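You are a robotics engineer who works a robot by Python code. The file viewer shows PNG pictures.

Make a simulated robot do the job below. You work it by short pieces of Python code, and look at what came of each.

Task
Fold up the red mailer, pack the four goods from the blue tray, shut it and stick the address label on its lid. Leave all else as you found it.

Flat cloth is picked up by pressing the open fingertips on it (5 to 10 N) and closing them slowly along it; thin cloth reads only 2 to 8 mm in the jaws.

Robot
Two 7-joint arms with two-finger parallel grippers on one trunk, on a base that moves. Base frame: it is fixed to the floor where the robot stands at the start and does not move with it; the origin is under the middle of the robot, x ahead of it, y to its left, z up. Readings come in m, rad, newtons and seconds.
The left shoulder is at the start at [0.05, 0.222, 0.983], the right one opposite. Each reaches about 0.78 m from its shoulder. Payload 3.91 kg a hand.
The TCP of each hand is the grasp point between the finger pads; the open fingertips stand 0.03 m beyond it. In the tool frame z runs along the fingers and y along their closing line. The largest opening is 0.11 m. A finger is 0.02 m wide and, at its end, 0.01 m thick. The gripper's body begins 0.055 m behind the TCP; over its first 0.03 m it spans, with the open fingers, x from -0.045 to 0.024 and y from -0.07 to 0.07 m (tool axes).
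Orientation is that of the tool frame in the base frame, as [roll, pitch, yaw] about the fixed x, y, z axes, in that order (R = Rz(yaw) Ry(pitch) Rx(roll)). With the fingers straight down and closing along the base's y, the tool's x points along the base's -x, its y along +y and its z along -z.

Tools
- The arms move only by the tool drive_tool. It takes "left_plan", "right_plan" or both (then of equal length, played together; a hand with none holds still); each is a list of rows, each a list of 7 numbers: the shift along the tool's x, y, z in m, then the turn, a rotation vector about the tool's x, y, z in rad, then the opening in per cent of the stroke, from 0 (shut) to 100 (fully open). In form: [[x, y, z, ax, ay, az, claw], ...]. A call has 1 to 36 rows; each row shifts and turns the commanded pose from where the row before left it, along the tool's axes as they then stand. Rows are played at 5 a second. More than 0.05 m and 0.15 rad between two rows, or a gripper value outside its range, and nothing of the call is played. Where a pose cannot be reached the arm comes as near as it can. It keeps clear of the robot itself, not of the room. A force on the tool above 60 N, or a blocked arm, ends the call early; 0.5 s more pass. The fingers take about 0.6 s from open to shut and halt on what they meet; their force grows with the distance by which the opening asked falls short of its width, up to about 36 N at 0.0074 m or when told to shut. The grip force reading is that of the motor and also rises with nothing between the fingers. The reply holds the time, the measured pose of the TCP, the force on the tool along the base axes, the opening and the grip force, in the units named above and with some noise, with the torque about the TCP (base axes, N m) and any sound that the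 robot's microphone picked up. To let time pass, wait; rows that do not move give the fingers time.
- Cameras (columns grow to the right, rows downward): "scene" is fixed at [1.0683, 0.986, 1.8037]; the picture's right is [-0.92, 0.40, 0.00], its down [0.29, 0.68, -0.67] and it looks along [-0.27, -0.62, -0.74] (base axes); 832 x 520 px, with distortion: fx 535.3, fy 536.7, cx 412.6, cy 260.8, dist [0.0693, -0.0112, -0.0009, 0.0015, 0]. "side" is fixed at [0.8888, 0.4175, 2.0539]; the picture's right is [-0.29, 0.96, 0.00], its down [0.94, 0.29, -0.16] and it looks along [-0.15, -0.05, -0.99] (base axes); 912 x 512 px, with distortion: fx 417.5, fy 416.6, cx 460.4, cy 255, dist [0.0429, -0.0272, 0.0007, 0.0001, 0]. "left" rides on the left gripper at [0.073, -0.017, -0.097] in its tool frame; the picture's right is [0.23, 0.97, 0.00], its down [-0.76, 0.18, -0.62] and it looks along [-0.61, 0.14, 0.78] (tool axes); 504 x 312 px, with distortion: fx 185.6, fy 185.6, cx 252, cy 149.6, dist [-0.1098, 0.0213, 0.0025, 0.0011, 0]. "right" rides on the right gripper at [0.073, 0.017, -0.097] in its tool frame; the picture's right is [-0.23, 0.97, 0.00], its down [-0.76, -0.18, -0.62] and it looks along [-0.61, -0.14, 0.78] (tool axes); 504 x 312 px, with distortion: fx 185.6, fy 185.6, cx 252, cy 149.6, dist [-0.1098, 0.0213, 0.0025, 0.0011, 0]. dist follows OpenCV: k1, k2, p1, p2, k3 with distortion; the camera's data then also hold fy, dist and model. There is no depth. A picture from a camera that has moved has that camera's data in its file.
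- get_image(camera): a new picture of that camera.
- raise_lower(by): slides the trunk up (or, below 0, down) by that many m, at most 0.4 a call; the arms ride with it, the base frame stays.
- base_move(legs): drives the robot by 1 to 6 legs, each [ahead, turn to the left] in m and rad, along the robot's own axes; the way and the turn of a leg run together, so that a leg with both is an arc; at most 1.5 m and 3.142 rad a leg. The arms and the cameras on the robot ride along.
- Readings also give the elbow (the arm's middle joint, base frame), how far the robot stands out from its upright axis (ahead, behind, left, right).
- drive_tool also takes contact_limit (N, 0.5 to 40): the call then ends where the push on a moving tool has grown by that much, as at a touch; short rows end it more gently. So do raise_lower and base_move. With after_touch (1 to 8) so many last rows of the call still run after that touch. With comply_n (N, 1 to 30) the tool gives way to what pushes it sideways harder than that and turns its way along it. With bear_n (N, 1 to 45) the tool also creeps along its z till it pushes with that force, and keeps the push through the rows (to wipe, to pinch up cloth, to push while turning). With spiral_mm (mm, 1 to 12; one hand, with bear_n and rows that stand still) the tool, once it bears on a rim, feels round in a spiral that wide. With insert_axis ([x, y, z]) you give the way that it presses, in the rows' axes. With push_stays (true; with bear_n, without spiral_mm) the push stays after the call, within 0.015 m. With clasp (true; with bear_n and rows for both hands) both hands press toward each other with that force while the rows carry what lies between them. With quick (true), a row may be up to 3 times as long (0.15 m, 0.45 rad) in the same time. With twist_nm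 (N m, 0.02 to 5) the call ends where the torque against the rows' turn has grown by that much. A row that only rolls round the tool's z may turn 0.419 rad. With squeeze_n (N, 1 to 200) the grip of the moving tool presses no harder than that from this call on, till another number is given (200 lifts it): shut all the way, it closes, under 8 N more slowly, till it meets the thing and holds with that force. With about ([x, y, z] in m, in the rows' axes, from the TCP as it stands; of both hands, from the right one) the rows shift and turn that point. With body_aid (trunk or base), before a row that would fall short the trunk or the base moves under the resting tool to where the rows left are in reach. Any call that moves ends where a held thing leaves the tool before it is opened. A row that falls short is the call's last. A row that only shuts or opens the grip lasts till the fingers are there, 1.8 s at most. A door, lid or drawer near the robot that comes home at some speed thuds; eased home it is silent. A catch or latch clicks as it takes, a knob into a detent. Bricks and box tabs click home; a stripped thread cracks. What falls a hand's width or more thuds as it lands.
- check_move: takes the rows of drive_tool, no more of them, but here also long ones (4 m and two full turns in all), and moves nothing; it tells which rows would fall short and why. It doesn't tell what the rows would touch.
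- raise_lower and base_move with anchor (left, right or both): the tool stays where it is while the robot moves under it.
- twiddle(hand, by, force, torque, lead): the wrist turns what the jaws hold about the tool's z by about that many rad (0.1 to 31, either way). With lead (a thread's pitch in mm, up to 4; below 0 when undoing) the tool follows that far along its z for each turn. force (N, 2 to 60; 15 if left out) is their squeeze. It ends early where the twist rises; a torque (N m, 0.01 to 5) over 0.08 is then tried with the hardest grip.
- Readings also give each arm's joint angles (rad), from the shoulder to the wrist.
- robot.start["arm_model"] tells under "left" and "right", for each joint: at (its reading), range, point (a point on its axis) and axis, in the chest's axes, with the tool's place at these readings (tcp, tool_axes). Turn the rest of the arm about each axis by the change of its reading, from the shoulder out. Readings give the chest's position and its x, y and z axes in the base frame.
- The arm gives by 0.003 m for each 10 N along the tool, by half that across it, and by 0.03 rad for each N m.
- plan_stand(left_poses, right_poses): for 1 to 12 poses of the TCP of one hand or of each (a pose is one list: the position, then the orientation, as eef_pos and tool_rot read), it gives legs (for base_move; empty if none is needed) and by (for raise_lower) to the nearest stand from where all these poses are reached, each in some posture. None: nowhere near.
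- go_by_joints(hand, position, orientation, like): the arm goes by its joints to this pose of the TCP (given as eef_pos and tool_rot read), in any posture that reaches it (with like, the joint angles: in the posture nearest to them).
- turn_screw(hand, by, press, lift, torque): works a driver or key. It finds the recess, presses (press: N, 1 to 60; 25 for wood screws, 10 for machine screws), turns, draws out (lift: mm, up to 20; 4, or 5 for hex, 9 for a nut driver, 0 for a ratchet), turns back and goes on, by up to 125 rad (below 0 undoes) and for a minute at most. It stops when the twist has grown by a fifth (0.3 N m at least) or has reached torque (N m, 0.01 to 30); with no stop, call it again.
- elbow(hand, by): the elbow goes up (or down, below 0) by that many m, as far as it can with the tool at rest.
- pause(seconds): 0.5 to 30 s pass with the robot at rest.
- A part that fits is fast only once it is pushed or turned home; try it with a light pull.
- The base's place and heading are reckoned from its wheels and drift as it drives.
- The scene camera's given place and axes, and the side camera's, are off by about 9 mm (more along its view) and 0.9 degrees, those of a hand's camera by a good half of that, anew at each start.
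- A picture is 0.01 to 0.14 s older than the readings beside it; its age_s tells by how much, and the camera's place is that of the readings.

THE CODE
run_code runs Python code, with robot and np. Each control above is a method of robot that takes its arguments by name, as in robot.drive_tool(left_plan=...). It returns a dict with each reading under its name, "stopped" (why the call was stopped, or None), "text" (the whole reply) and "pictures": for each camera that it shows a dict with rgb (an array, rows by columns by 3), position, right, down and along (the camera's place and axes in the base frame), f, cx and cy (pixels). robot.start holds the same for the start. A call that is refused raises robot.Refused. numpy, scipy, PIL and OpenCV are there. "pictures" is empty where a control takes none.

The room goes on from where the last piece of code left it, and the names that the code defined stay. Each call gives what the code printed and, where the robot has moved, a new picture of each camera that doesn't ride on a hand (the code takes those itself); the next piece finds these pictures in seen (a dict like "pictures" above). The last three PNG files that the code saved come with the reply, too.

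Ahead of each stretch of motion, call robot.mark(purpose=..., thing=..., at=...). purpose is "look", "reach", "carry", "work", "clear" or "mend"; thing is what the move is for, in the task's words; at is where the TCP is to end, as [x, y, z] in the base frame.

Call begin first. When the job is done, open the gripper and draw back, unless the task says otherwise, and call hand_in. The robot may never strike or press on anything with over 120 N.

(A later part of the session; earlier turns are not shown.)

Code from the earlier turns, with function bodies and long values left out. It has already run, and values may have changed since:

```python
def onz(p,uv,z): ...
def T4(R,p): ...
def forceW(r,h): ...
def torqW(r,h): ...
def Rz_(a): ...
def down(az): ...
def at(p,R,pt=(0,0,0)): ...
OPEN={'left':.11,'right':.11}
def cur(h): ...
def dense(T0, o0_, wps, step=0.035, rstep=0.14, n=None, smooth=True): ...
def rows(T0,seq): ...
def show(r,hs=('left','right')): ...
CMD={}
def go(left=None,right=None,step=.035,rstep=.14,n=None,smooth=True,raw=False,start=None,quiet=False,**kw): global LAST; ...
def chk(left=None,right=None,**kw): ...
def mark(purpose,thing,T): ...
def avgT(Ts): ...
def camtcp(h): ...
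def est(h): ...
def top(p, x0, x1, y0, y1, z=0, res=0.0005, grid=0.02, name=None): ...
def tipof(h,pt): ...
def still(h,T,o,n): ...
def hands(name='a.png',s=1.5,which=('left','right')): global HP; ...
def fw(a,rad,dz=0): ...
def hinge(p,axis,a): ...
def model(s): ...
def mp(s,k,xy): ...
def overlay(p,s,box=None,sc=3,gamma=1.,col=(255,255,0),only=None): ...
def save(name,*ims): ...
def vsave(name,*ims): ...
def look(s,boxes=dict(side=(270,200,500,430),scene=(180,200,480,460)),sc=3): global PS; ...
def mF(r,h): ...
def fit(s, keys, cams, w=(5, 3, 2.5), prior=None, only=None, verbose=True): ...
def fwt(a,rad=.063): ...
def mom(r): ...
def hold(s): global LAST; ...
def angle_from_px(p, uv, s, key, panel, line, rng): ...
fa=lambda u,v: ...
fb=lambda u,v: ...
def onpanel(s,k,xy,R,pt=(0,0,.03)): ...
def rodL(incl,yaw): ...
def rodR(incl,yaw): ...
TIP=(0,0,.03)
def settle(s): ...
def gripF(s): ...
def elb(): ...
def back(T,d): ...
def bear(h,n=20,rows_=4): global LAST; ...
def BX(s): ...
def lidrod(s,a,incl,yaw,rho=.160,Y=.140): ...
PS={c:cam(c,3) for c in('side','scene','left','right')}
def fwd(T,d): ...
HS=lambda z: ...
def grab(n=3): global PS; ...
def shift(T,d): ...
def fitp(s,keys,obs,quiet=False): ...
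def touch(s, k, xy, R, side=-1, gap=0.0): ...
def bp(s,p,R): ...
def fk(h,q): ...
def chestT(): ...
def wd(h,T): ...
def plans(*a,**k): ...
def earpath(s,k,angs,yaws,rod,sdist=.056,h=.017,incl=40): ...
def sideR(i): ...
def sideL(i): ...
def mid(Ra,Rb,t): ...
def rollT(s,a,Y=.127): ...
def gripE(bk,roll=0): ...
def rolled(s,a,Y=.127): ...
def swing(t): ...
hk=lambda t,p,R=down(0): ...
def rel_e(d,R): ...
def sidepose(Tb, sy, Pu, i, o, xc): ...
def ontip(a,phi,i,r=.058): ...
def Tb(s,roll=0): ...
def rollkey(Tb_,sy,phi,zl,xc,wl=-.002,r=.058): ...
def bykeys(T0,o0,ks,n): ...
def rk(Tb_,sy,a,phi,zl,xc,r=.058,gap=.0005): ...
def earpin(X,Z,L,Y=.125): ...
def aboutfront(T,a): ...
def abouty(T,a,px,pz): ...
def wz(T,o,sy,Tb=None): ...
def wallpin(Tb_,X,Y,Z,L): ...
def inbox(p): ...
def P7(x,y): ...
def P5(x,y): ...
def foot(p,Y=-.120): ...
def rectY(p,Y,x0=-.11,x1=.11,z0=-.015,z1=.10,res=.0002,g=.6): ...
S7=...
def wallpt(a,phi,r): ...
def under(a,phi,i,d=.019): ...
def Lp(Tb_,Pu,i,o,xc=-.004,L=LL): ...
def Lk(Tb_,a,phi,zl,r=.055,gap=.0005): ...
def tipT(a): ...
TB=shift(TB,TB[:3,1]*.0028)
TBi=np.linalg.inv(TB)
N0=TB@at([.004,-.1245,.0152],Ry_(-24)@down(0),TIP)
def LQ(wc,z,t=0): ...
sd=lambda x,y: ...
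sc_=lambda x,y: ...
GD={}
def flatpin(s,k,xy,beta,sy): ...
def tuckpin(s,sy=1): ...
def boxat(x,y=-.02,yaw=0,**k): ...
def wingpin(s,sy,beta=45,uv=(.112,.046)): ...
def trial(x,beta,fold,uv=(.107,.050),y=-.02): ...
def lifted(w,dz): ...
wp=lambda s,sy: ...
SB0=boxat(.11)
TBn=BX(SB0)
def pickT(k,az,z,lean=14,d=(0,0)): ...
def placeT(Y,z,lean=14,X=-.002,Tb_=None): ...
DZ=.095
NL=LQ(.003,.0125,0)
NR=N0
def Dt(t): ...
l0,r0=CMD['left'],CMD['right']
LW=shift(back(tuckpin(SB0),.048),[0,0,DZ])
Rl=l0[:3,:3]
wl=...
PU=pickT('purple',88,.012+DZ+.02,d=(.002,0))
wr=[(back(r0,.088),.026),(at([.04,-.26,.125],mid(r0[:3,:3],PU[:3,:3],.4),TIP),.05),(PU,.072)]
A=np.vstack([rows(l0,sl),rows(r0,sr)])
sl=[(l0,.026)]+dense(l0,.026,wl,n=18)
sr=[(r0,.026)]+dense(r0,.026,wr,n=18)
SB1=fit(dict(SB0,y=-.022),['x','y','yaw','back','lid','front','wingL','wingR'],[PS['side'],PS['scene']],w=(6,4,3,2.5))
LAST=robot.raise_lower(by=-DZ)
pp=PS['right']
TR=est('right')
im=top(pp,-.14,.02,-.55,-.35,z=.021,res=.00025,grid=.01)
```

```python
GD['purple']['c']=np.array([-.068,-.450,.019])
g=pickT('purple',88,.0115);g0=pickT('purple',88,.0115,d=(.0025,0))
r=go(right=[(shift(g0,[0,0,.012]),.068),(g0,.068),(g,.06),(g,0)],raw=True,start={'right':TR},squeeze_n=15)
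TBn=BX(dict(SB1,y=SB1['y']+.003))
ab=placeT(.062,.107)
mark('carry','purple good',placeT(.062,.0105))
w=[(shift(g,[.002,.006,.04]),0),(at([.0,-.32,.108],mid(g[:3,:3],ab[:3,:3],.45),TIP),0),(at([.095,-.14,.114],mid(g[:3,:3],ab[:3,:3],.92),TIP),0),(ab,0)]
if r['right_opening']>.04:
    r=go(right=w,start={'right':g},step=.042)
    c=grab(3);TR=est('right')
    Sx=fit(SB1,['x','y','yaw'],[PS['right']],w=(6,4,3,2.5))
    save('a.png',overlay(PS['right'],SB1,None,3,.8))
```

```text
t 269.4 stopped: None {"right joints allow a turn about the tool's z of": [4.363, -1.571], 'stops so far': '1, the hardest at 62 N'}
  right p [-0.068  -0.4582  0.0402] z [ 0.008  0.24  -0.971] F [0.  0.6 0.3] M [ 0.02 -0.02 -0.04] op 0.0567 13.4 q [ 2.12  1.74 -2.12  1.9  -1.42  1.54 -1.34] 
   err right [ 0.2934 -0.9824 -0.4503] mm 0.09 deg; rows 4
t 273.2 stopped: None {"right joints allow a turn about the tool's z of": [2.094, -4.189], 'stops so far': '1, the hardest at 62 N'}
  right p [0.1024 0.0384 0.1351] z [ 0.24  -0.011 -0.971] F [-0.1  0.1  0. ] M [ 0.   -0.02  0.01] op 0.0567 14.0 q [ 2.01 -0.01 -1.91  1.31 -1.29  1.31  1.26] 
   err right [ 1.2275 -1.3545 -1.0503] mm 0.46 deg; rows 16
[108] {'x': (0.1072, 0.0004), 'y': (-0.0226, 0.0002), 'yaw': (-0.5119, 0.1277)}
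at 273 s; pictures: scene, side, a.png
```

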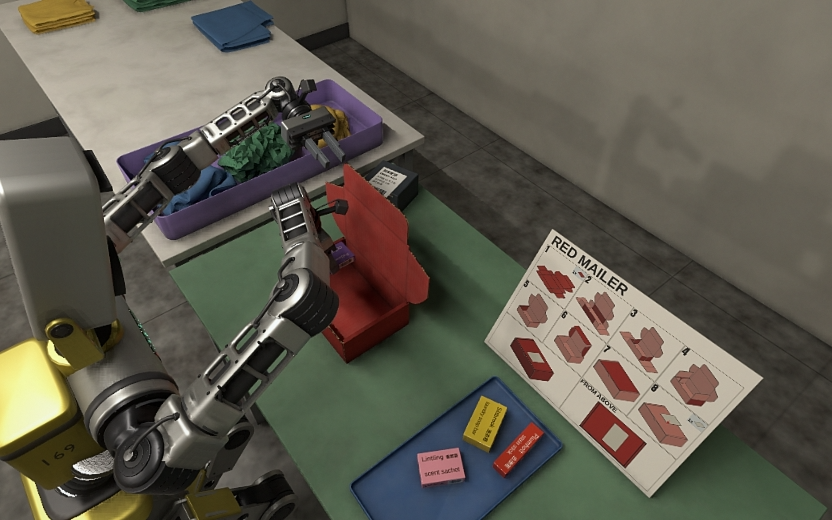

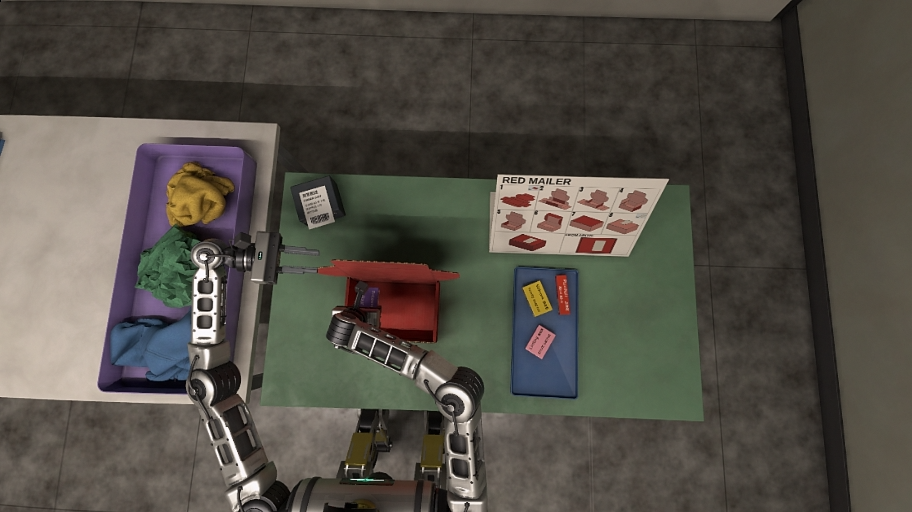

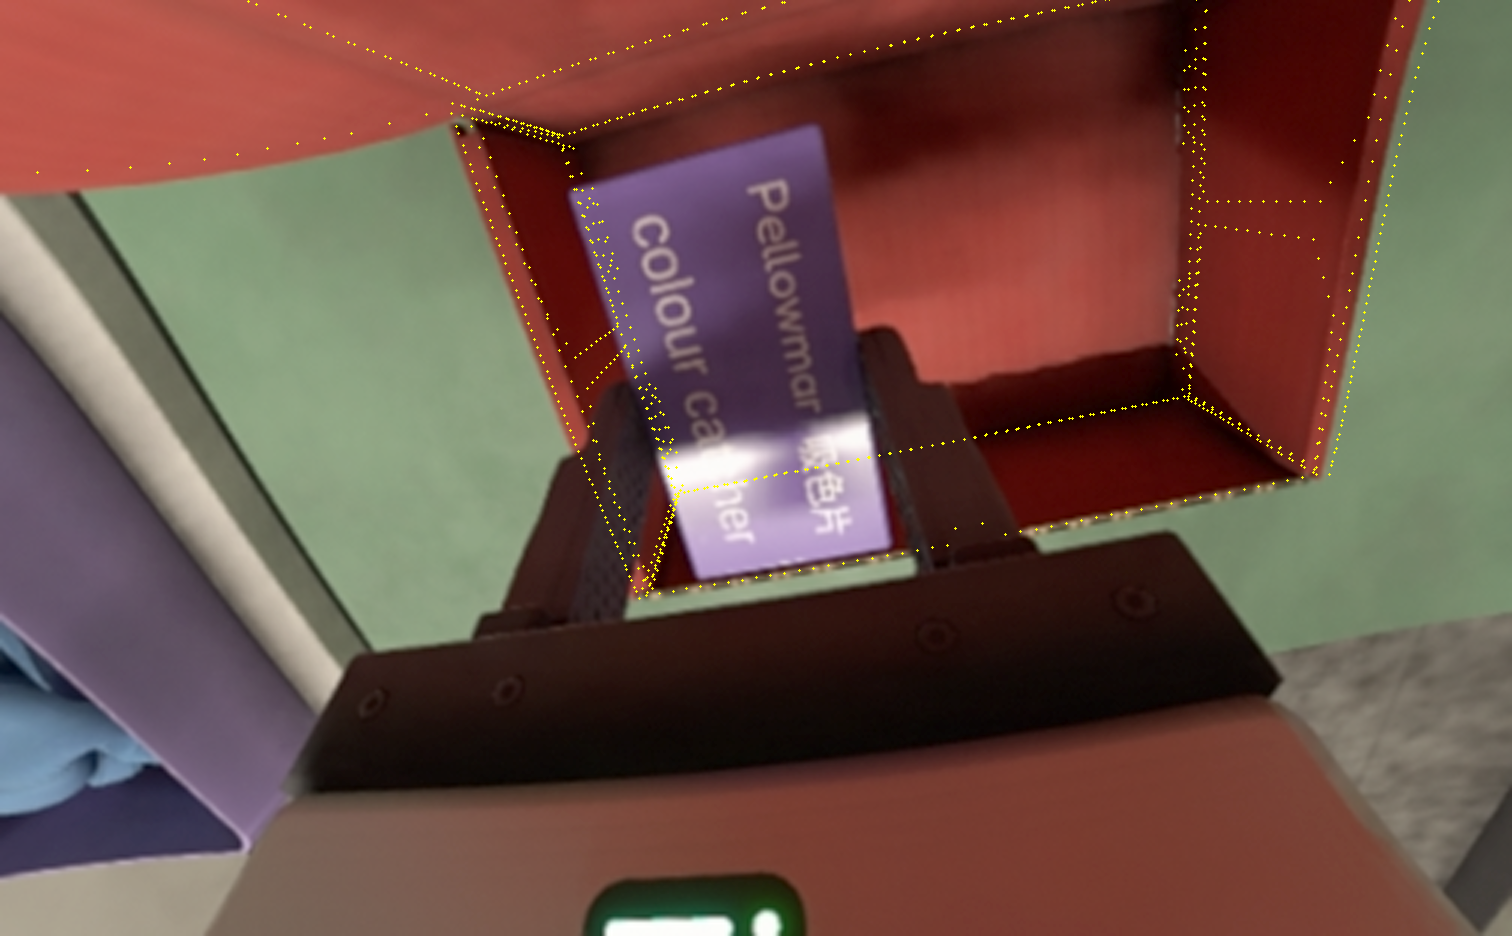

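```python
TBn=BX(dict(SB1,x=.1085,y=-.0226,yaw=-.6))
def put(Y,z,w0,X=-.002,extra=.009):
    T=placeT(Y,z,X=X);e=est('right')
    r=go(right=dense(e,0,[(shift(T,[0,0,.02]),0)],step=.035)+[(shift(T,[0,0,.005]),0),(T,0),(T,0)],raw=True,start={'right':e})
    return T,w0+extra
def nextpick(T,o,k,az,z,op,thing):
    g=pickT(k,az,z);up=shift(T,[-.004,0,.098-(T@np.array([0,0,.03,1]))[2]])
    mark('reach',thing,g)
    w=[(up,o),(at([.11,-.17,.108],mid(T[:3,:3],g[:3,:3],.3),TIP),o),(shift(g,[-.003,.04,.065]),op),(shift(g,[0,0,.03]),op,.025),(g,op,.015)]
    sq=[(T,o)]+dense(T,o,w,step=.042)
    r=go(right=sq,raw=True,start={'right':T});return g
T,o=put(.062,.0108,.057)
g=nextpick(T,o,'yellow',23.3,.010,.078,'yellow good in the blue tray')
c=grab(3);save('a.png',overlay(PS['right'],None,None,2,.8))
```

```text
t 274.8 stopped: None {"right joints allow a turn about the tool's z of": [1.92, -4.363], 'stops so far': '1, the hardest at 62 N'}
  right p [0.1003 0.0411 0.0393] z [ 0.238  0.002 -0.971] F [-0.  -0.1 -0.5] M [-0.02 -0.    0.  ] op 0.0567 13.5 q [ 1.86 -0.04 -2.02  1.35 -1.42  1.14  1.36] 
   err right [ 0.4031  1.5858 -0.6503] mm 0.46 deg; rows 6
Traceback (most recent call last):
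  File "code133", line 13, in <module>
    g=nextpick(T,o,'yellow',23.3,.010,.078,'yellow good in the blue tray')
  File "code133", line 11, in nextpick
    r=go(right=sq,raw=True,start={'right':T});return g
  File "code14", line 79, in go
    r=robot.drive_tool(**{k:v[i:i+36] for k,v in pl.items()},**kw);LAST=r
Refused: row 2 steps farther than a row can; nothing moved
at 275 s; pictures: scene, side
```

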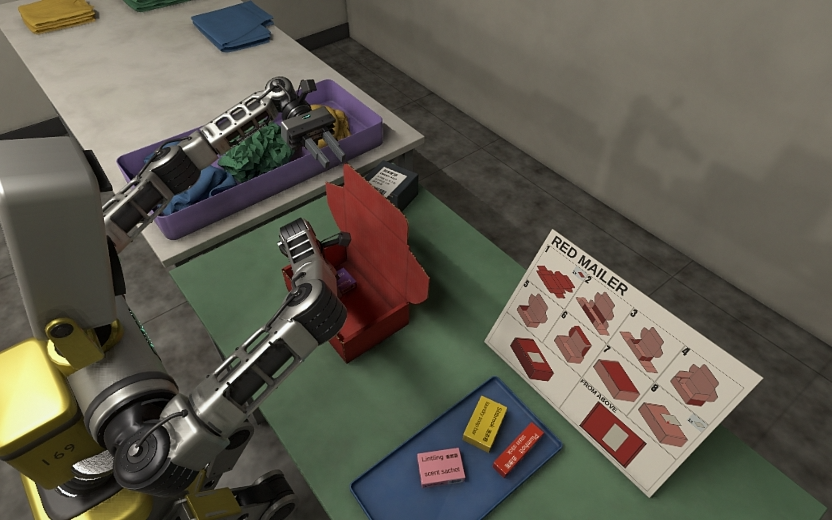

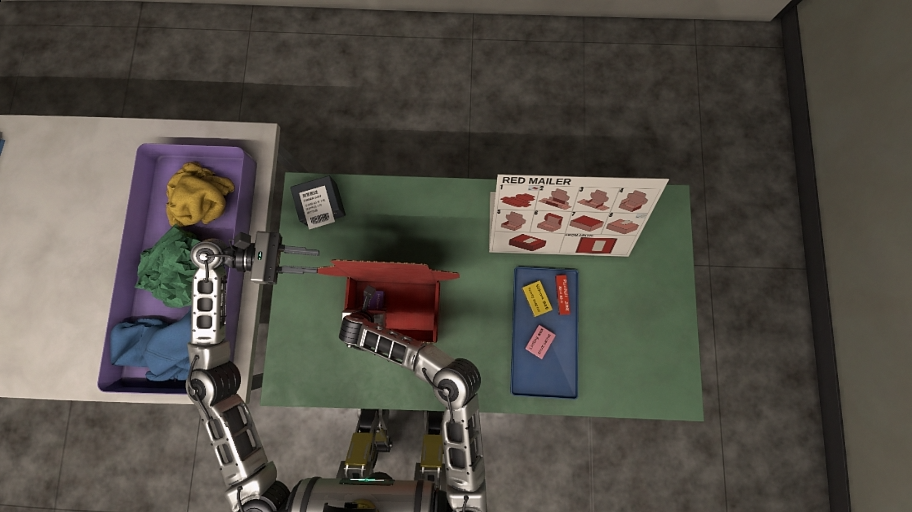

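```python
def sdense(T0,o0,w,step=.042,rstep=.14):
    n=len(dense(T0,o0,w,step,rstep))
    while True:
        sq=dense(T0,o0,w,step,rstep,n);A=rows(T0,sq);A=np.array(A)
        if np.linalg.norm(A[:,:3],axis=1).max()<.0495 and np.linalg.norm(A[:,3:6],axis=1).max()<.149: return sq
        n+=1
def tipz(T): return (T@np.array([0,0,.03,1]))[2]
def nextpick(T,o,k,az,z,op,thing,ups):
    g=pickT(k,az,z);mark('reach',thing,g)
    w=[(shift(T,[0,dy,zz-tipz(T)]),o) for dy,zz in ups]+[(at([.115,-.19,.105],mid(T[:3,:3],g[:3,:3],.35),TIP),o),(shift(g,[-.003,.045,.062]),op),(shift(g,[0,0,.028]),op,.028),(g,op,.016)]
    r=go(right=[(T,o)]+sdense(T,o,w),raw=True,start={'right':T});return g
g=nextpick(T,o,'yellow',23.3,.010,.078,'yellow good in the blue tray',[(0,.045),(-.07,.092)])
c=grab(3);save('a.png',overlay(PS['right'],None,None,2,.8))
```

```text
t 278.8 stopped: None {"right joints allow a turn about the tool's z of": [3.316, -2.618], 'stops so far': '1, the hardest at 62 N'}
  right p [ 0.1509 -0.4409  0.0355] z [ 0.219  0.104 -0.97 ] F [ 0.7  0.3 -0.2] M [0.01 0.02 0.04] op 0.0774 0.1 q [ 1.81  1.04 -2.02  1.26 -1.31  1.14 -0.26] 
   err right [ 0.0011  1.46   -3.6503] mm 0.49 deg; rows 17
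at 279 s; pictures: scene, side, a.png
```

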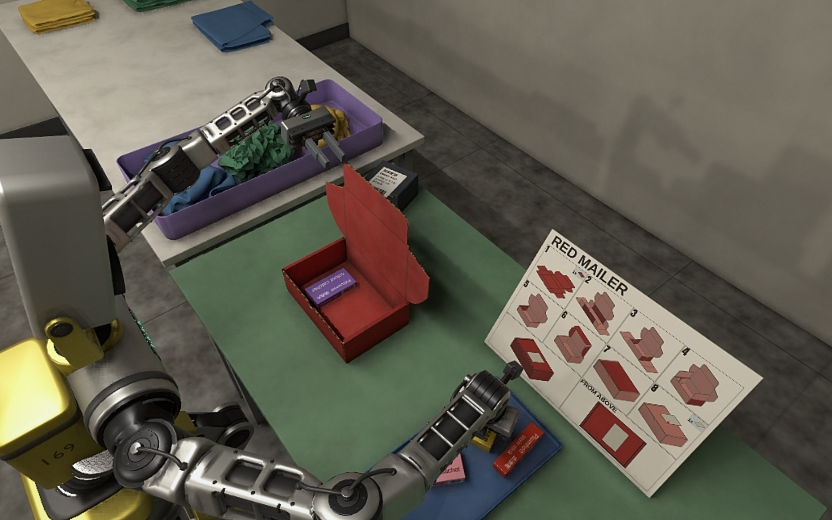

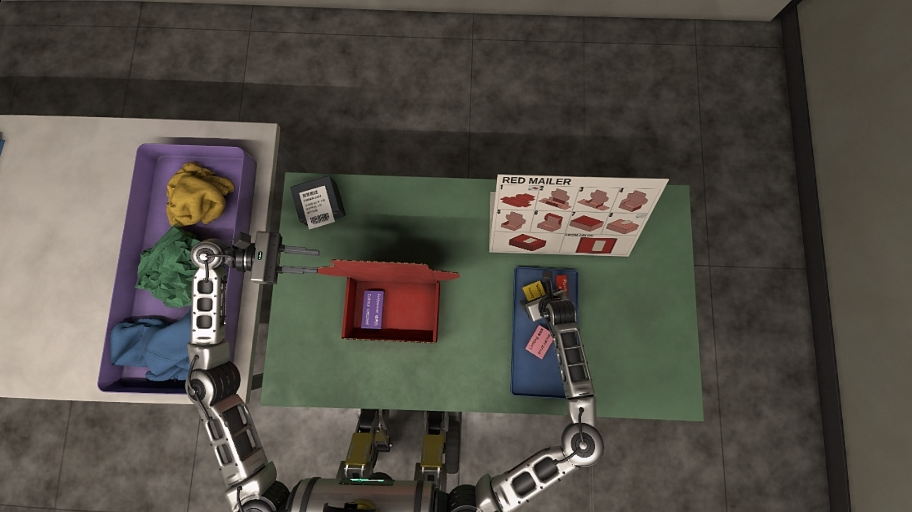

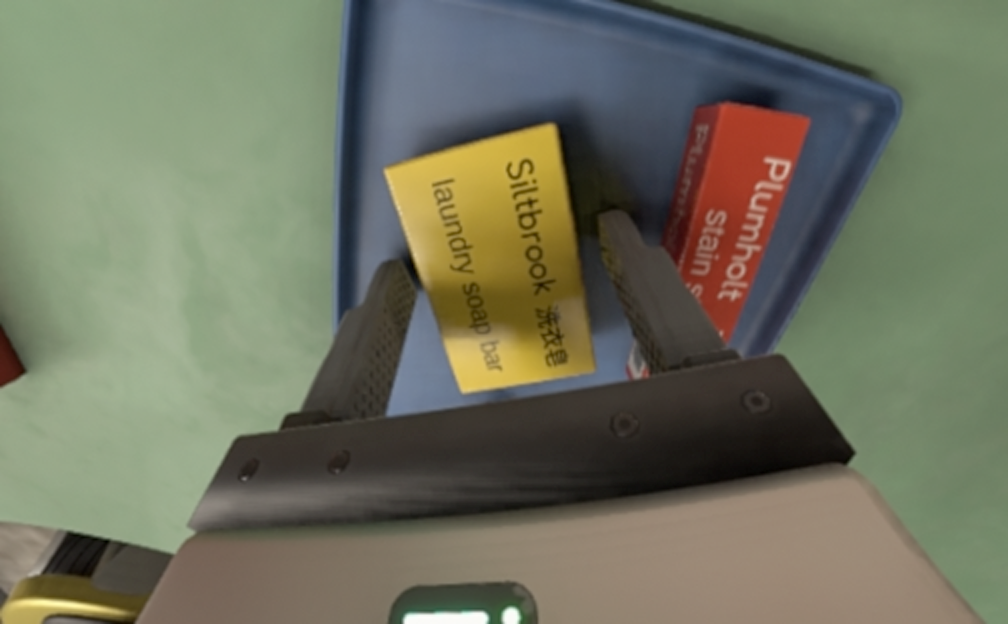

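```python
def grip_carry(g,Y,thing,zp,X=-.002,zc=.109):
    e=est('right');o=OPEN['right']
    r=go(right=[(g,o-.006),(g,0)],raw=True,start={'right':e},squeeze_n=15)
    w0=r['right_opening'];zt=tipz(cur('right'))
    assert w0>.02
    ab=placeT(Y,zc-.008,X=X);mark('carry',thing,placeT(Y,zp,X=X))
    w=[(shift(g,[-.002,.008,.04]),0),(at([.115,-.235,zc],mid(g[:3,:3],ab[:3,:3],.75),TIP),0)]
    if Y>-.03: w+=[(placeT(-.075,zc+.002,X=X),0)]
    w+=[(ab,0)]
    r=go(right=sdense(g,0,w),raw=True,start={'right':g});return w0,zt
w0,zt=grip_carry(g,-.060,'yellow good',.0097);print(w0,zt)
T,o=put(-.060,zt-.0008,w0)
g=nextpick(T,o,'red',5.1,.013,.056,'red good in the blue tray',[(0,.05),(-.005,.092)])
c=grab(3);save('a.png',overlay(PS['right'],None,None,2,.8))
```

```text
t 280.5 stopped: None {"right joints allow a turn about the tool's z of": [3.316, -2.793], 'stops so far': '1, the hardest at 62 N'}
  right p [ 0.1531 -0.4399  0.0407] z [ 0.226  0.096 -0.969] F [-0.1  0.3  0.9] M [-0.02  0.02  0.04] op 0.0556 13.2 q [ 1.82  1.04 -2.02  1.27 -1.32  1.14 -0.24] 
   err right [2.1524 2.5335 1.5497] mm 0.26 deg; rows 2
t 282.6 stopped: stopped in row 9 (right hand): the held thing left the tool; the commanded pose is now the measured one {"right joints allow a turn about the tool's z of": [2.094, -3.84], 'heard': 'thud', 'stops so far': '1, the hardest at 62 N', 'stopped in row 9 (right hand)': 'the held thing left the tool; the commanded pose is now the measured one'}
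  right p [ 0.1048 -0.2028  0.1375] z [ 0.245  0.019 -0.969] F [-0.5 -0.3  0.3] M [-0.   -0.01  0.01] op 0.0398 0.0 q [ 2.09  0.72 -2.    1.76 -1.4   1.28  0.9 ] 
   err right [   6.1964 -120.331     7.3497] mm 4.43 deg; rows 10
0.0556 0.011576465890994196
t 284.2 stopped: stopped in row 5 (right hand): the force on the tool passed its limit at 82 N (the readings are from after the stop); the commanded pose is now the measured one {"right joints allow a turn about the tool's z of": [1.92, -4.014], 'stops so far': '2, the hardest at 82 N', 'stopped in row 5 (right hand)': 'the force on the tool passed its limit at 82 N (the readings are from after the stop); the commanded pose is now the measured one'}
  right p [ 0.1061 -0.1286  0.1119] z [ 0.273  0.009 -0.962] F [ 0.8 -1.4  4. ] M [-0.02 -0.02  0.01] op 0.0044 0.1 q [ 2.04  0.51 -2.    1.73 -1.45  1.21  1.16] 
   err right [  7.4894 -46.1134  71.9733] mm 2.19 deg; rows 8
t 289.1 stopped: None {"right joints allow a turn about the tool's z of": [3.491, -2.618], 'stops so far': '2, the hardest at 82 N'}
  right p [ 0.18   -0.5614  0.1128] z [ 0.269  0.026 -0.963] F [ 0.   0.1 -0.2] M [-0.02  0.01 -0.03] op 0.0557 0.2 q [ 1.81  0.91 -1.9   0.63 -1.26  1.35 -0.41] 
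   err right [ 14.5945 -44.9164  70.6497] mm 2.0 deg; rows 17
at 289 s; hardest force stop 82 N; pictures: scene, side, a.png
```

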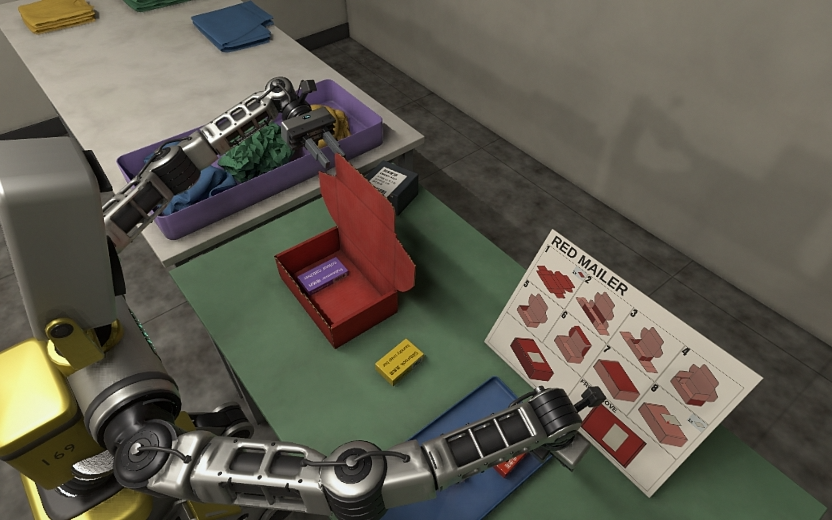

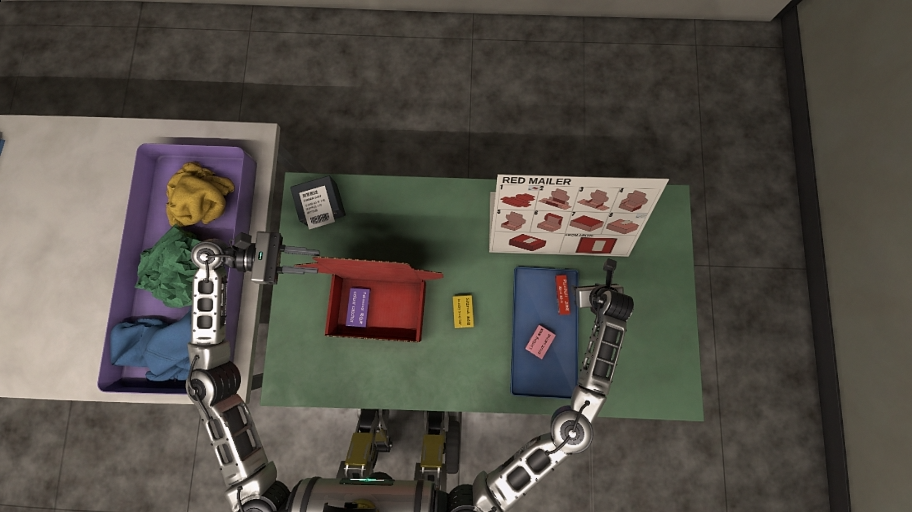

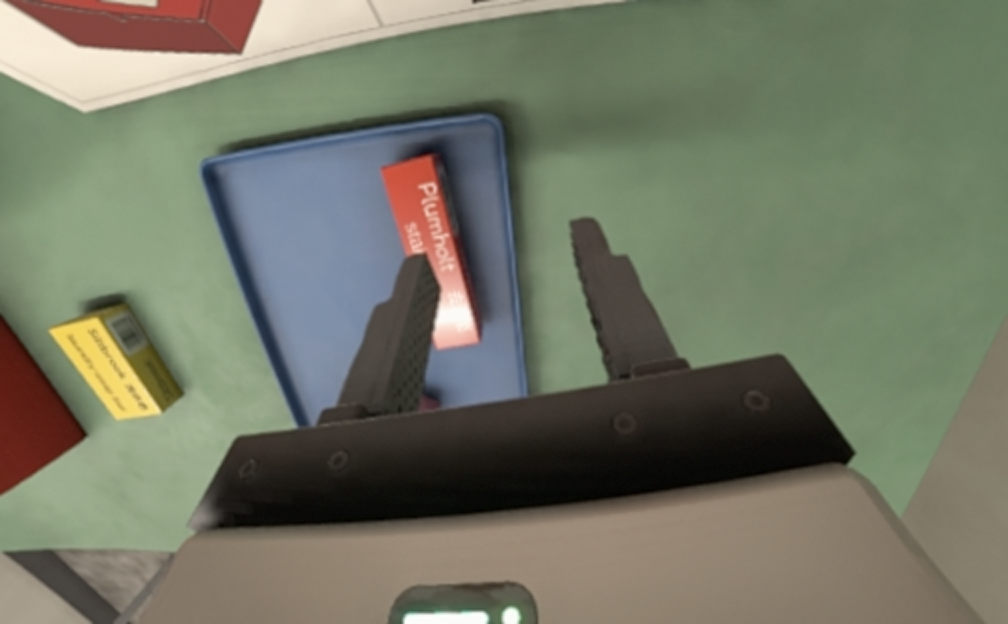

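```python
_go0=go
class Halt(Exception): pass
def go(*a,allow=False,**k):
    r=_go0(*a,**k)
    if r['stopped'] and not allow: raise Halt(r['stopped'])
    return r
c=grab(8)
print('left F',forceW(LAST,'left'),torqW(LAST,'left'))
SB2=fit(dict(SB1,x=.112,y=.016,yaw=-4),['x','y','yaw','back','lid','front','wingL','wingR','tuck'],[PS['side'],PS['scene']],w=(8,6,4,3,2.5))
save('a.png',overlay(PS['side'],SB2,(270,230,490,360),4.5,.7),overlay(PS['scene'],SB2,(260,130,450,400),3.5,.7))
save('b.png',overlay(PS['left'],SB2,None,2,.7),overlay(PS['scene'],None,(265,220,435,400),5,.7))
```

```text
left F [-0.4423  0.5696 -0.6   ] [-0.0032 -0.0095  0.01  ]
[39, 258] {'x': (0.1133, 0.0001), 'y': (0.0187, 0.0002), 'yaw': (-2.1192, 0.0859), 'back': (88.1416, 0.9601), 'lid': (-0.6126, 1.3846), 'front': (89.0816, 0.3576), 'wingL': (7.0845, 1.5179), 'wingR': (0.8231, 0.9461), 'tuck': (-1.3525, 1.0476)}
at 289 s; pictures: a.png, b.png
```

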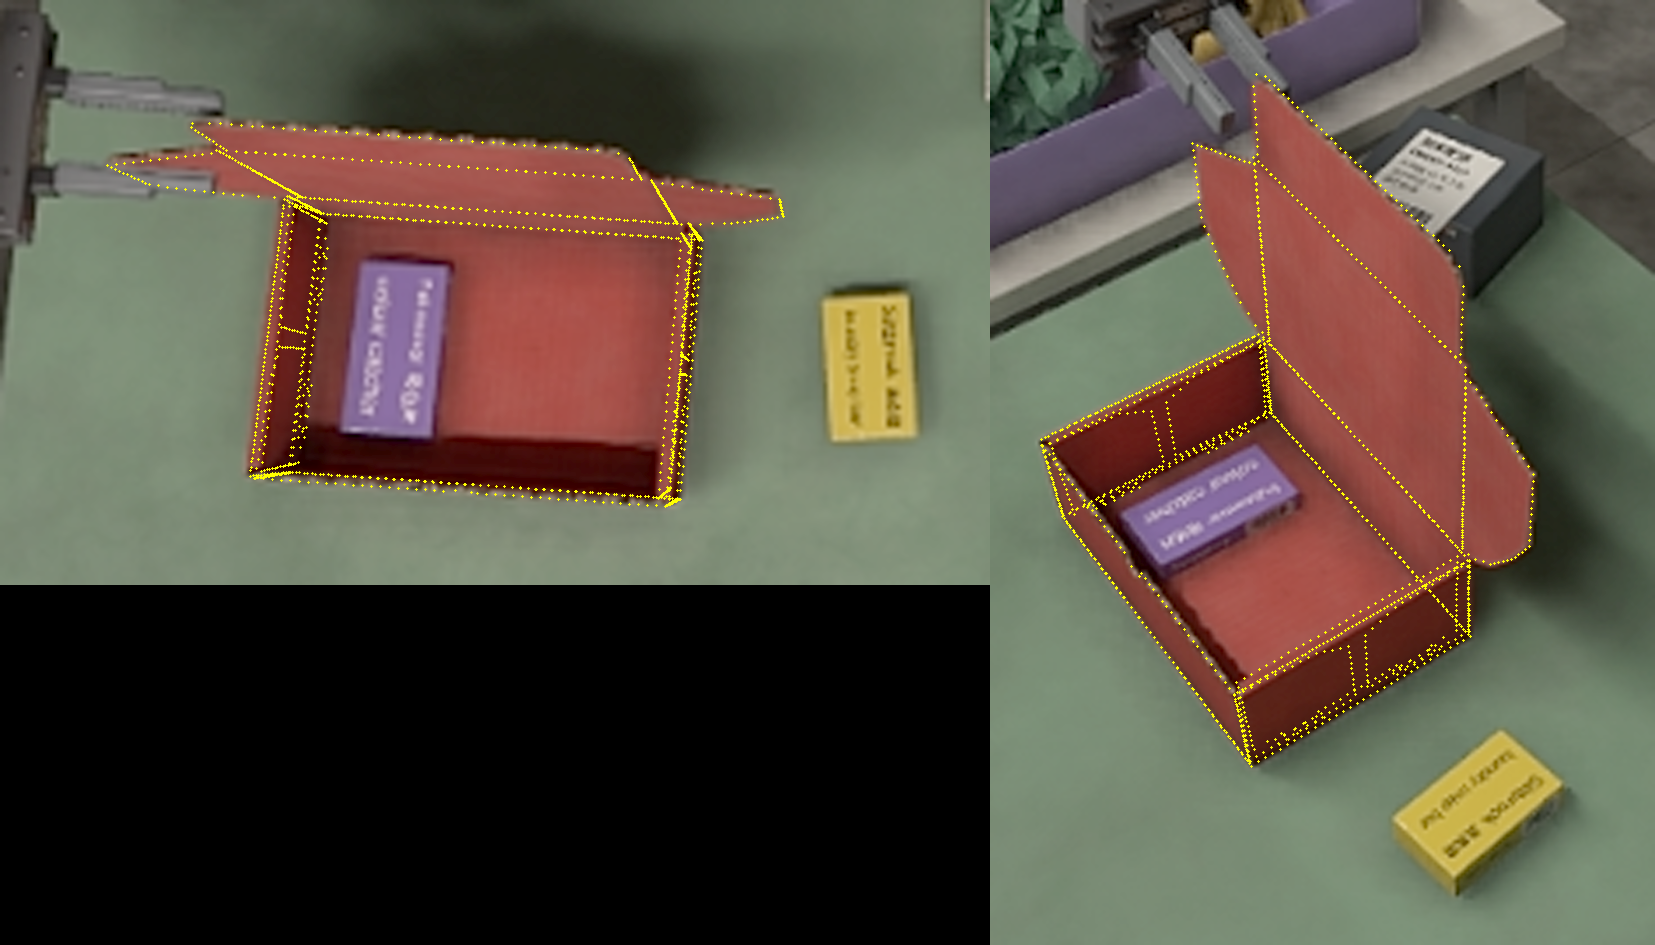

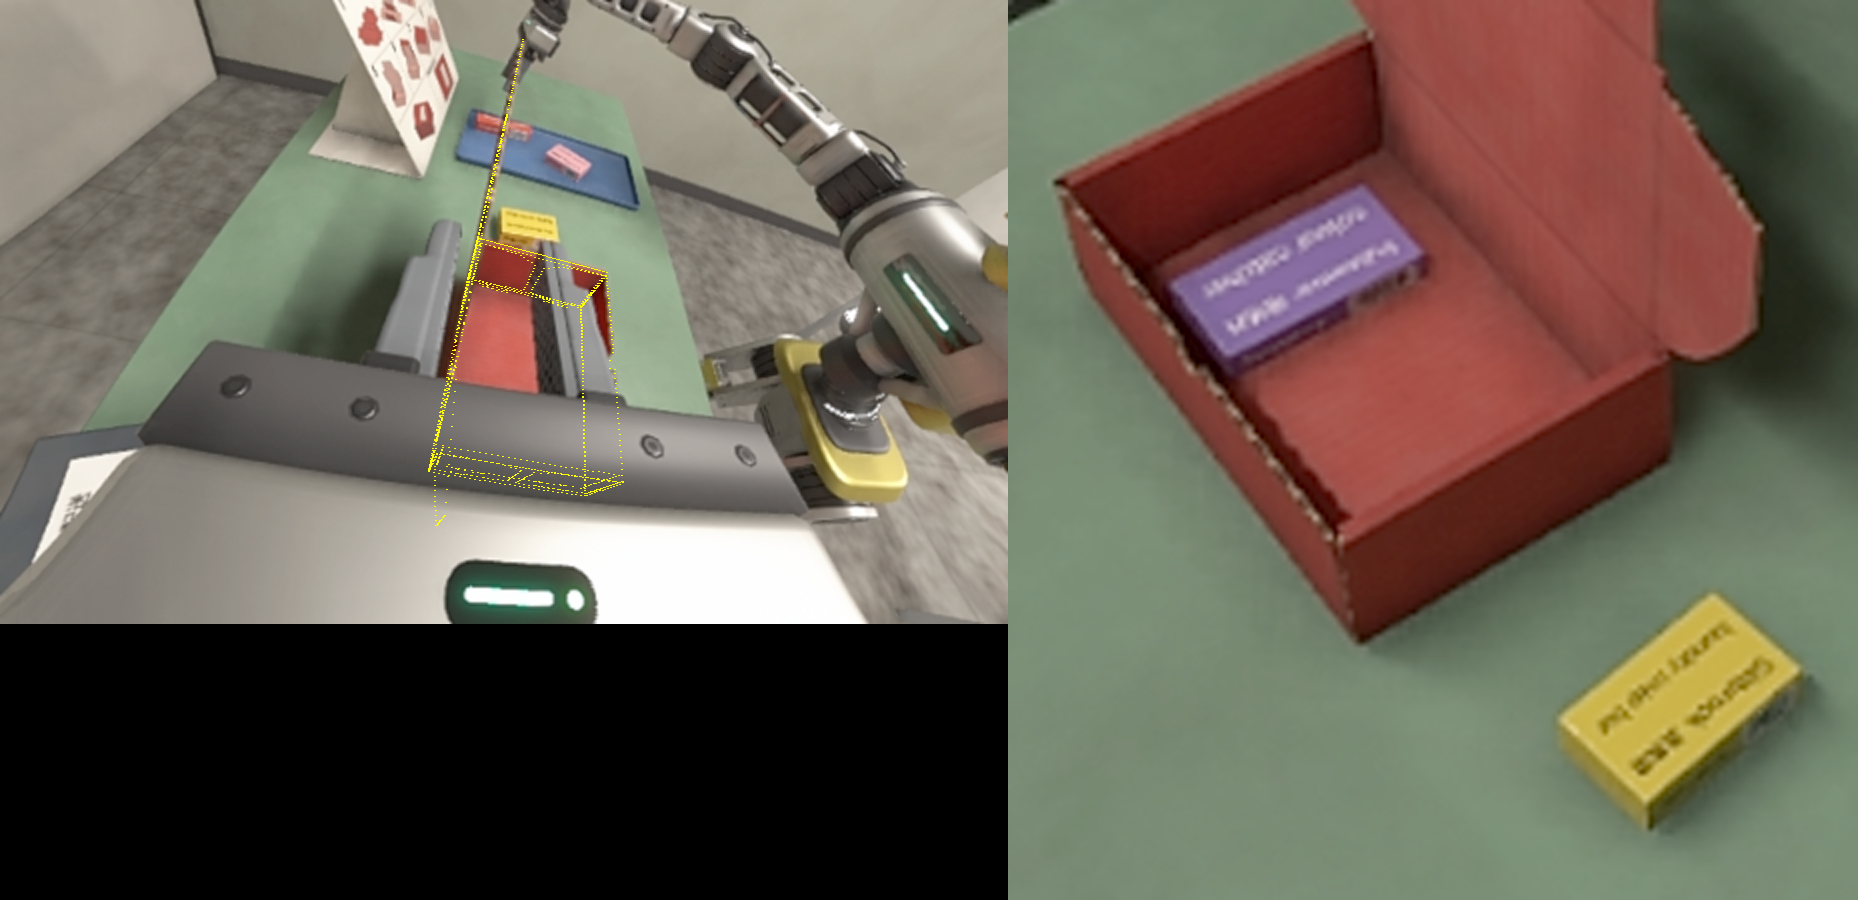

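```python
TBn=BX(dict(SB2,x=SB2['x']-.0012,y=SB2['y']+.0028))
pp=PS['right']
q=np.array([onz(pp,uv,.0228) for uv in((382/2,166/2),(435/2,153/2),(481/2,343/2),(440/2,350/2))]);print(q,q.mean(0))
e=est('right');g=pickT('red',5.1,.0095)
mark('reach','red good in the blue tray',g)
r=go(right=sdense(e,.056,[(shift(g,[0,-.004,.034]),.056,.035),(g,.056,.014)]),raw=True,start={'right':e})
c=grab(3);save('a.png',overlay(PS['right'],None,None,2,.8))
```

```text
[[ 0.2257 -0.5     0.0228]
 [ 0.2282 -0.5297  0.0228]
 [ 0.1141 -0.5377  0.0228]
 [ 0.1112 -0.5107  0.0228]] [ 0.1698 -0.5195  0.0228]
t 290.6 stopped: None {"right joints allow a turn about the tool's z of": [3.142, -2.793], 'stops so far': '2, the hardest at 82 N'}
  right p [ 0.1653 -0.5171  0.0417] z [ 0.24   0.019 -0.971] F [ 0.8 -0.6  0.7] M [ 0.02 -0.01  0.01] op 0.0557 0.1 q [ 1.76  1.01 -1.99  0.98 -1.31  1.18 -0.16] 
   err right [-0.1378 -0.6643  3.0497] mm 0.19 deg; rows 5
at 291 s; pictures: scene, side, a.png
```

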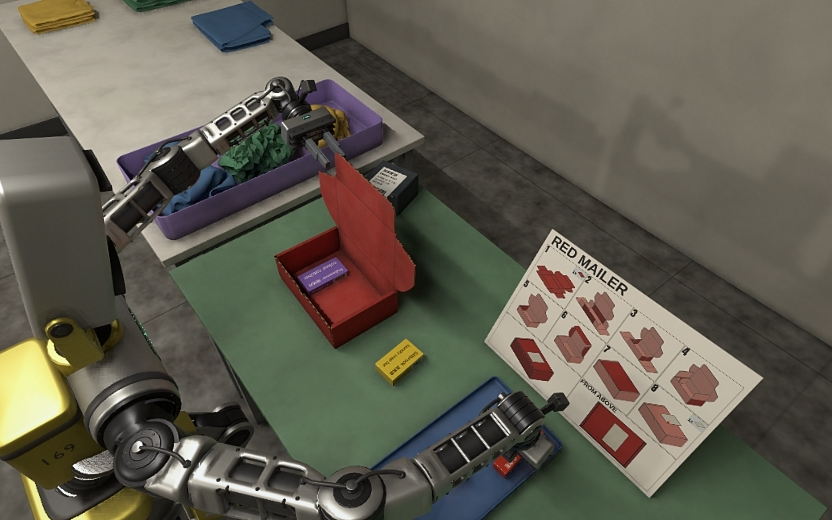

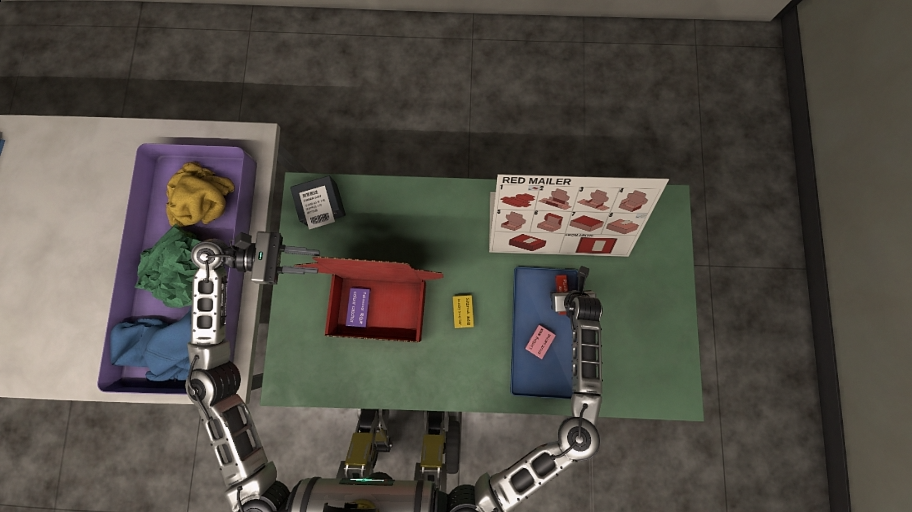

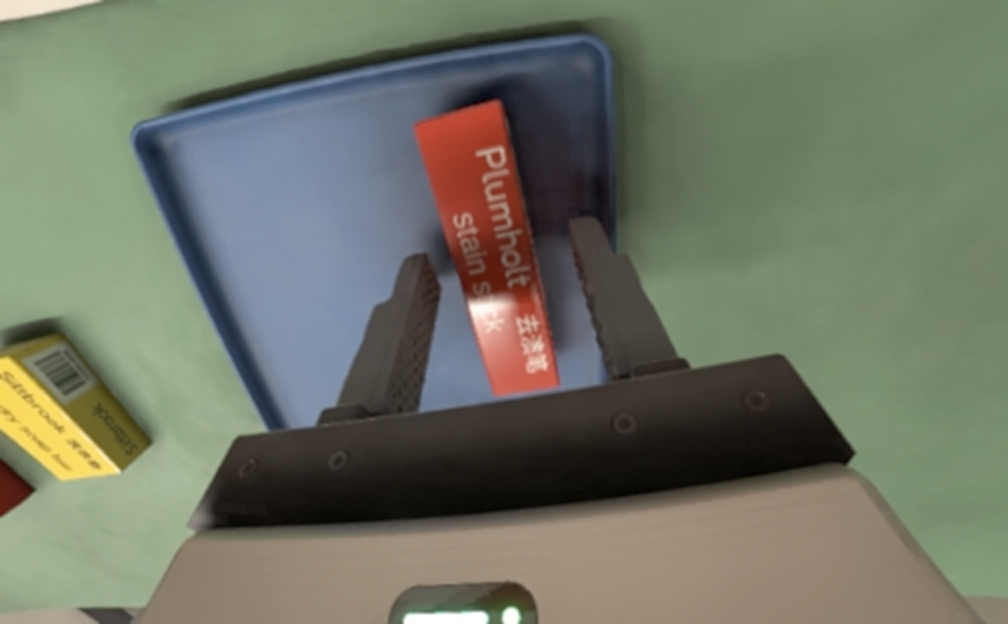

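```python
def grip_carry(g,Y,thing,X=-.002,zc=.110,via=None):
    e=est('right');o=OPEN['right']
    r=go(right=[(g,o-.006),(g,0)],raw=True,start={'right':e},squeeze_n=200)
    w0=r['right_opening'];zt=tipz(est('right'))
    assert w0>.02
    ab=placeT(Y,zc-.006,X=X);mark('carry',thing,placeT(Y,zt,X=X))
    w=[(shift(g,[-.001,.004,.035]),0,.022)]+(via or [(at([.115,TBn[1,3]-.215,zc],mid(g[:3,:3],ab[:3,:3],.75),TIP),0)])
    if Y>-.03: w+=[(placeT(-.075,zc+.002,X=X),0)]
    w+=[(ab,0)]
    r=go(right=sdense(g,0,w),raw=True,start={'right':g});return w0,zt
GD['red']['c'][:2]=[.1715,-.5175];g=pickT('red',5.1,.0098)
w0,zt=grip_carry(g,-.002,'red good');print(w0,zt)
c=grab(3);Sx=fit(SB2,['x','y','yaw'],[PS['right']],w=(6,4,3,2.5))
save('a.png',overlay(PS['right'],Sx,None,2,.8))
```

```text
t 291.9 stopped: None {"right joints allow a turn about the tool's z of": [3.142, -2.793], 'stops so far': '2, the hardest at 82 N'}
  right p [ 0.1656 -0.5167  0.0384] z [ 0.241  0.024 -0.97 ] F [-0.   0.2 -0.9] M [ 0.    0.06 -0.01] op 0.0283 35.6 q [ 1.75  1.01 -1.98  0.99 -1.3   1.17 -0.16] 
   err right [ 1.2879  1.4726 -0.5503] mm 0.15 deg; rows 2
t 295.6 stopped: None {"right joints allow a turn about the tool's z of": [1.745, -4.189], 'stops so far': '2, the hardest at 82 N'}
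  right p [0.1069 0.021  0.1341] z [ 0.239 -0.004 -0.971] F [-0.6  0.7  0. ] M [-0.01 -0.03 -0.01] op 0.0283 35.9 q [ 1.98  0.05 -1.86  1.34 -1.34  1.34  1.28] 
   err right [4.0488 1.1093 0.9497] mm 0.33 deg; rows 16
0.0283 0.00923292445404049
[111] {'x': (0.1112, 0.0008), 'y': (0.0206, 0.0002), 'yaw': (-2.4137, 0.2481)}
at 296 s; pictures: scene, side, a.png
```

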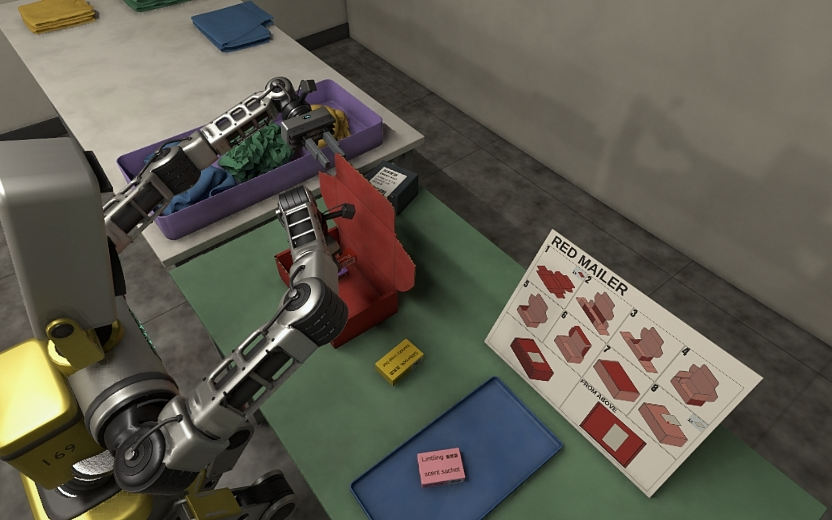

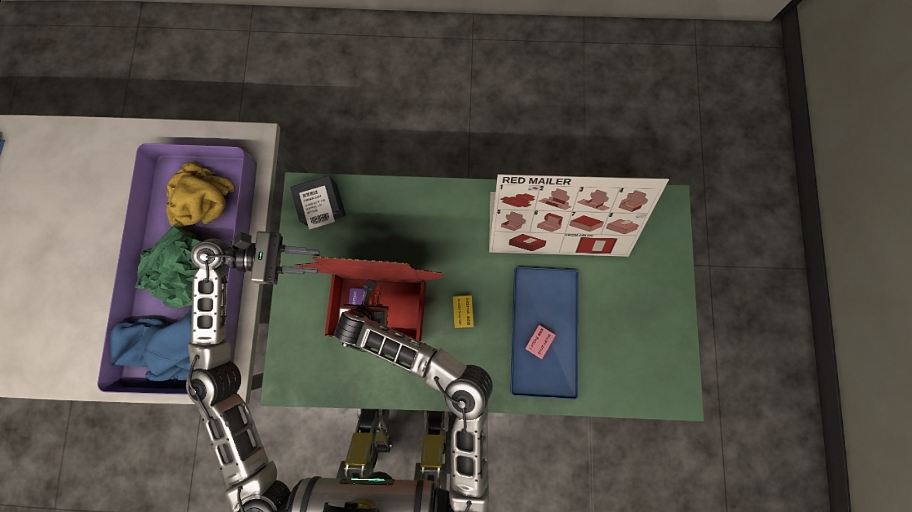

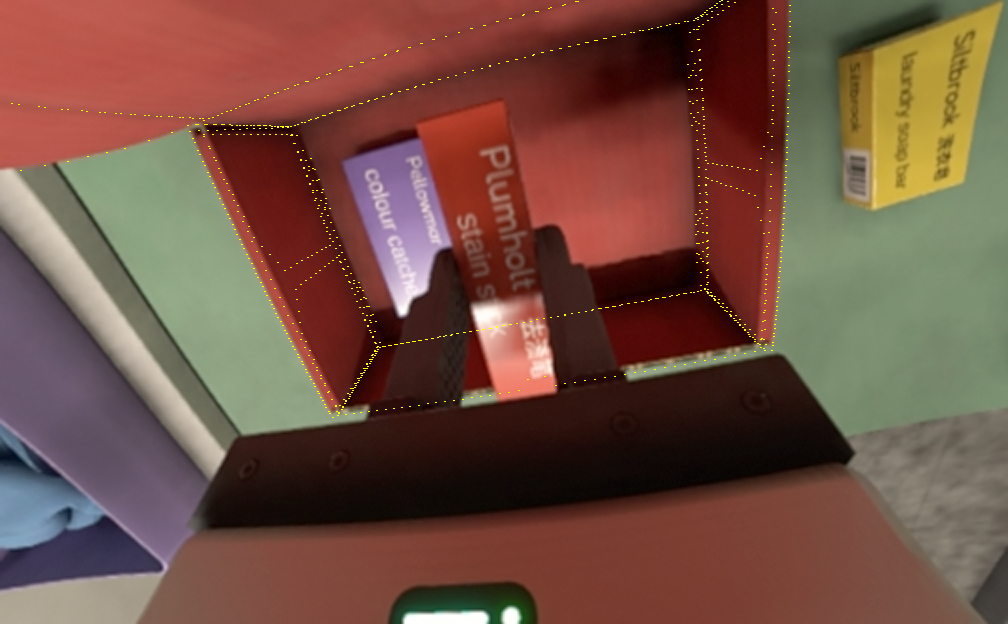

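```python
pp=PS['right'];TBn=BX(dict(SB2,x=.1118,y=.021,yaw=-2.2));Ti=np.linalg.inv(TBn)
print('purple',[(Ti@np.r_[onz(pp,(u/2,v/2),.019),1])[:2].round(4) for u,v in((343,160),(418,138),(401,316))])
q=np.array([onz(pp,(u/2,v/2),.0235) for u,v in((873,44),(1003,2),(963,183),(874,208))]);print(q,q.mean(0))
s45=lambda x,y:(270+(x+.5)/4.5-.5,230+(y+.5)/4.5-.5)
q2=np.array([onz(PS['side'],s45(*a),.0235) for a in((822,297),(908,291),(918,437),(831,441))]);print(q2,q2.mean(0))
for Q in(q,q2):
    L=(Q[0]-Q[3]+Q[1]-Q[2])/2;print(np.degrees(np.arctan2(L[1],L[0])),np.linalg.norm(L))
```

```text
purple [array([0.0538, 0.0884]), array([0.054 , 0.0396]), array([-0.0546,  0.0883])]
[[ 0.1557 -0.192   0.0235]
 [ 0.1575 -0.2477  0.0235]
 [ 0.0673 -0.2557  0.0235]
 [ 0.0636 -0.2021  0.0235]] [ 0.111  -0.2244  0.0235]
[[ 0.1565 -0.1929  0.0235]
 [ 0.1623 -0.2486  0.0235]
 [ 0.069  -0.2578  0.0235]
 [ 0.0645 -0.2021  0.0235]] [ 0.1131 -0.2253  0.0235]
5.702483183097355 0.09158771067414286
5.654073141579995 0.09309221984524879
at 296 s; pictures: none, as the robot has not moved
```

```python
GD['yellow']['c']=np.array([.1115,-.2245,.0235])
T,o=put(-.003,zt-.0005,w0,extra=.008)
g=pickT('yellow',5.7,.0078);mark('mend','yellow good on the table',g)
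w=[(shift(T,[-.002,0,.045-tipz(T)]),o),(placeT(-.07,.094,X=-.006),o),(at([.105,-.145,.104],mid(T[:3,:3],g[:3,:3],.6),TIP),.05),(shift(g,[-.002,.012,.062]),.078),(shift(g,[0,0,.028]),.078,.028),(shift(g,[0,0,.002]),.078,.016)]
r=go(right=[(T,o)]+sdense(T,o,w),raw=True,start={'right':T})
c=grab(3);save('a.png',overlay(PS['right'],None,None,2,.8))
```

```text
t 297.2 stopped: None {"right joints allow a turn about the tool's z of": [1.571, -4.363], 'stops so far': '2, the hardest at 82 N'}
  right p [0.101  0.0179 0.0366] z [ 0.244 -0.011 -0.97 ] F [ 0.1 -0.6  0.3] M [-0.    0.02 -0.02] op 0.0283 35.9 q [ 1.85  0.04 -2.    1.42 -1.47  1.17  1.4 ] 
   err right [-1.4617 -0.4899 -1.2832] mm 0.31 deg; rows 6
t 300.1 stopped: None {"right joints allow a turn about the tool's z of": [2.094, -3.84], 'stops so far': '2, the hardest at 82 N'}
  right p [ 0.1027 -0.2277  0.038 ] z [ 0.246  0.025 -0.969] F [-0.5  1.4  0.5] M [ 0.    0.   -0.02] op 0.0772 0.0 q [ 1.9   0.8  -2.08  1.81 -1.6   1.11  0.91] 
   err right [-1.5744 -2.527  -0.9503] mm 0.44 deg; rows 11
at 300 s; pictures: scene, side, a.png
```

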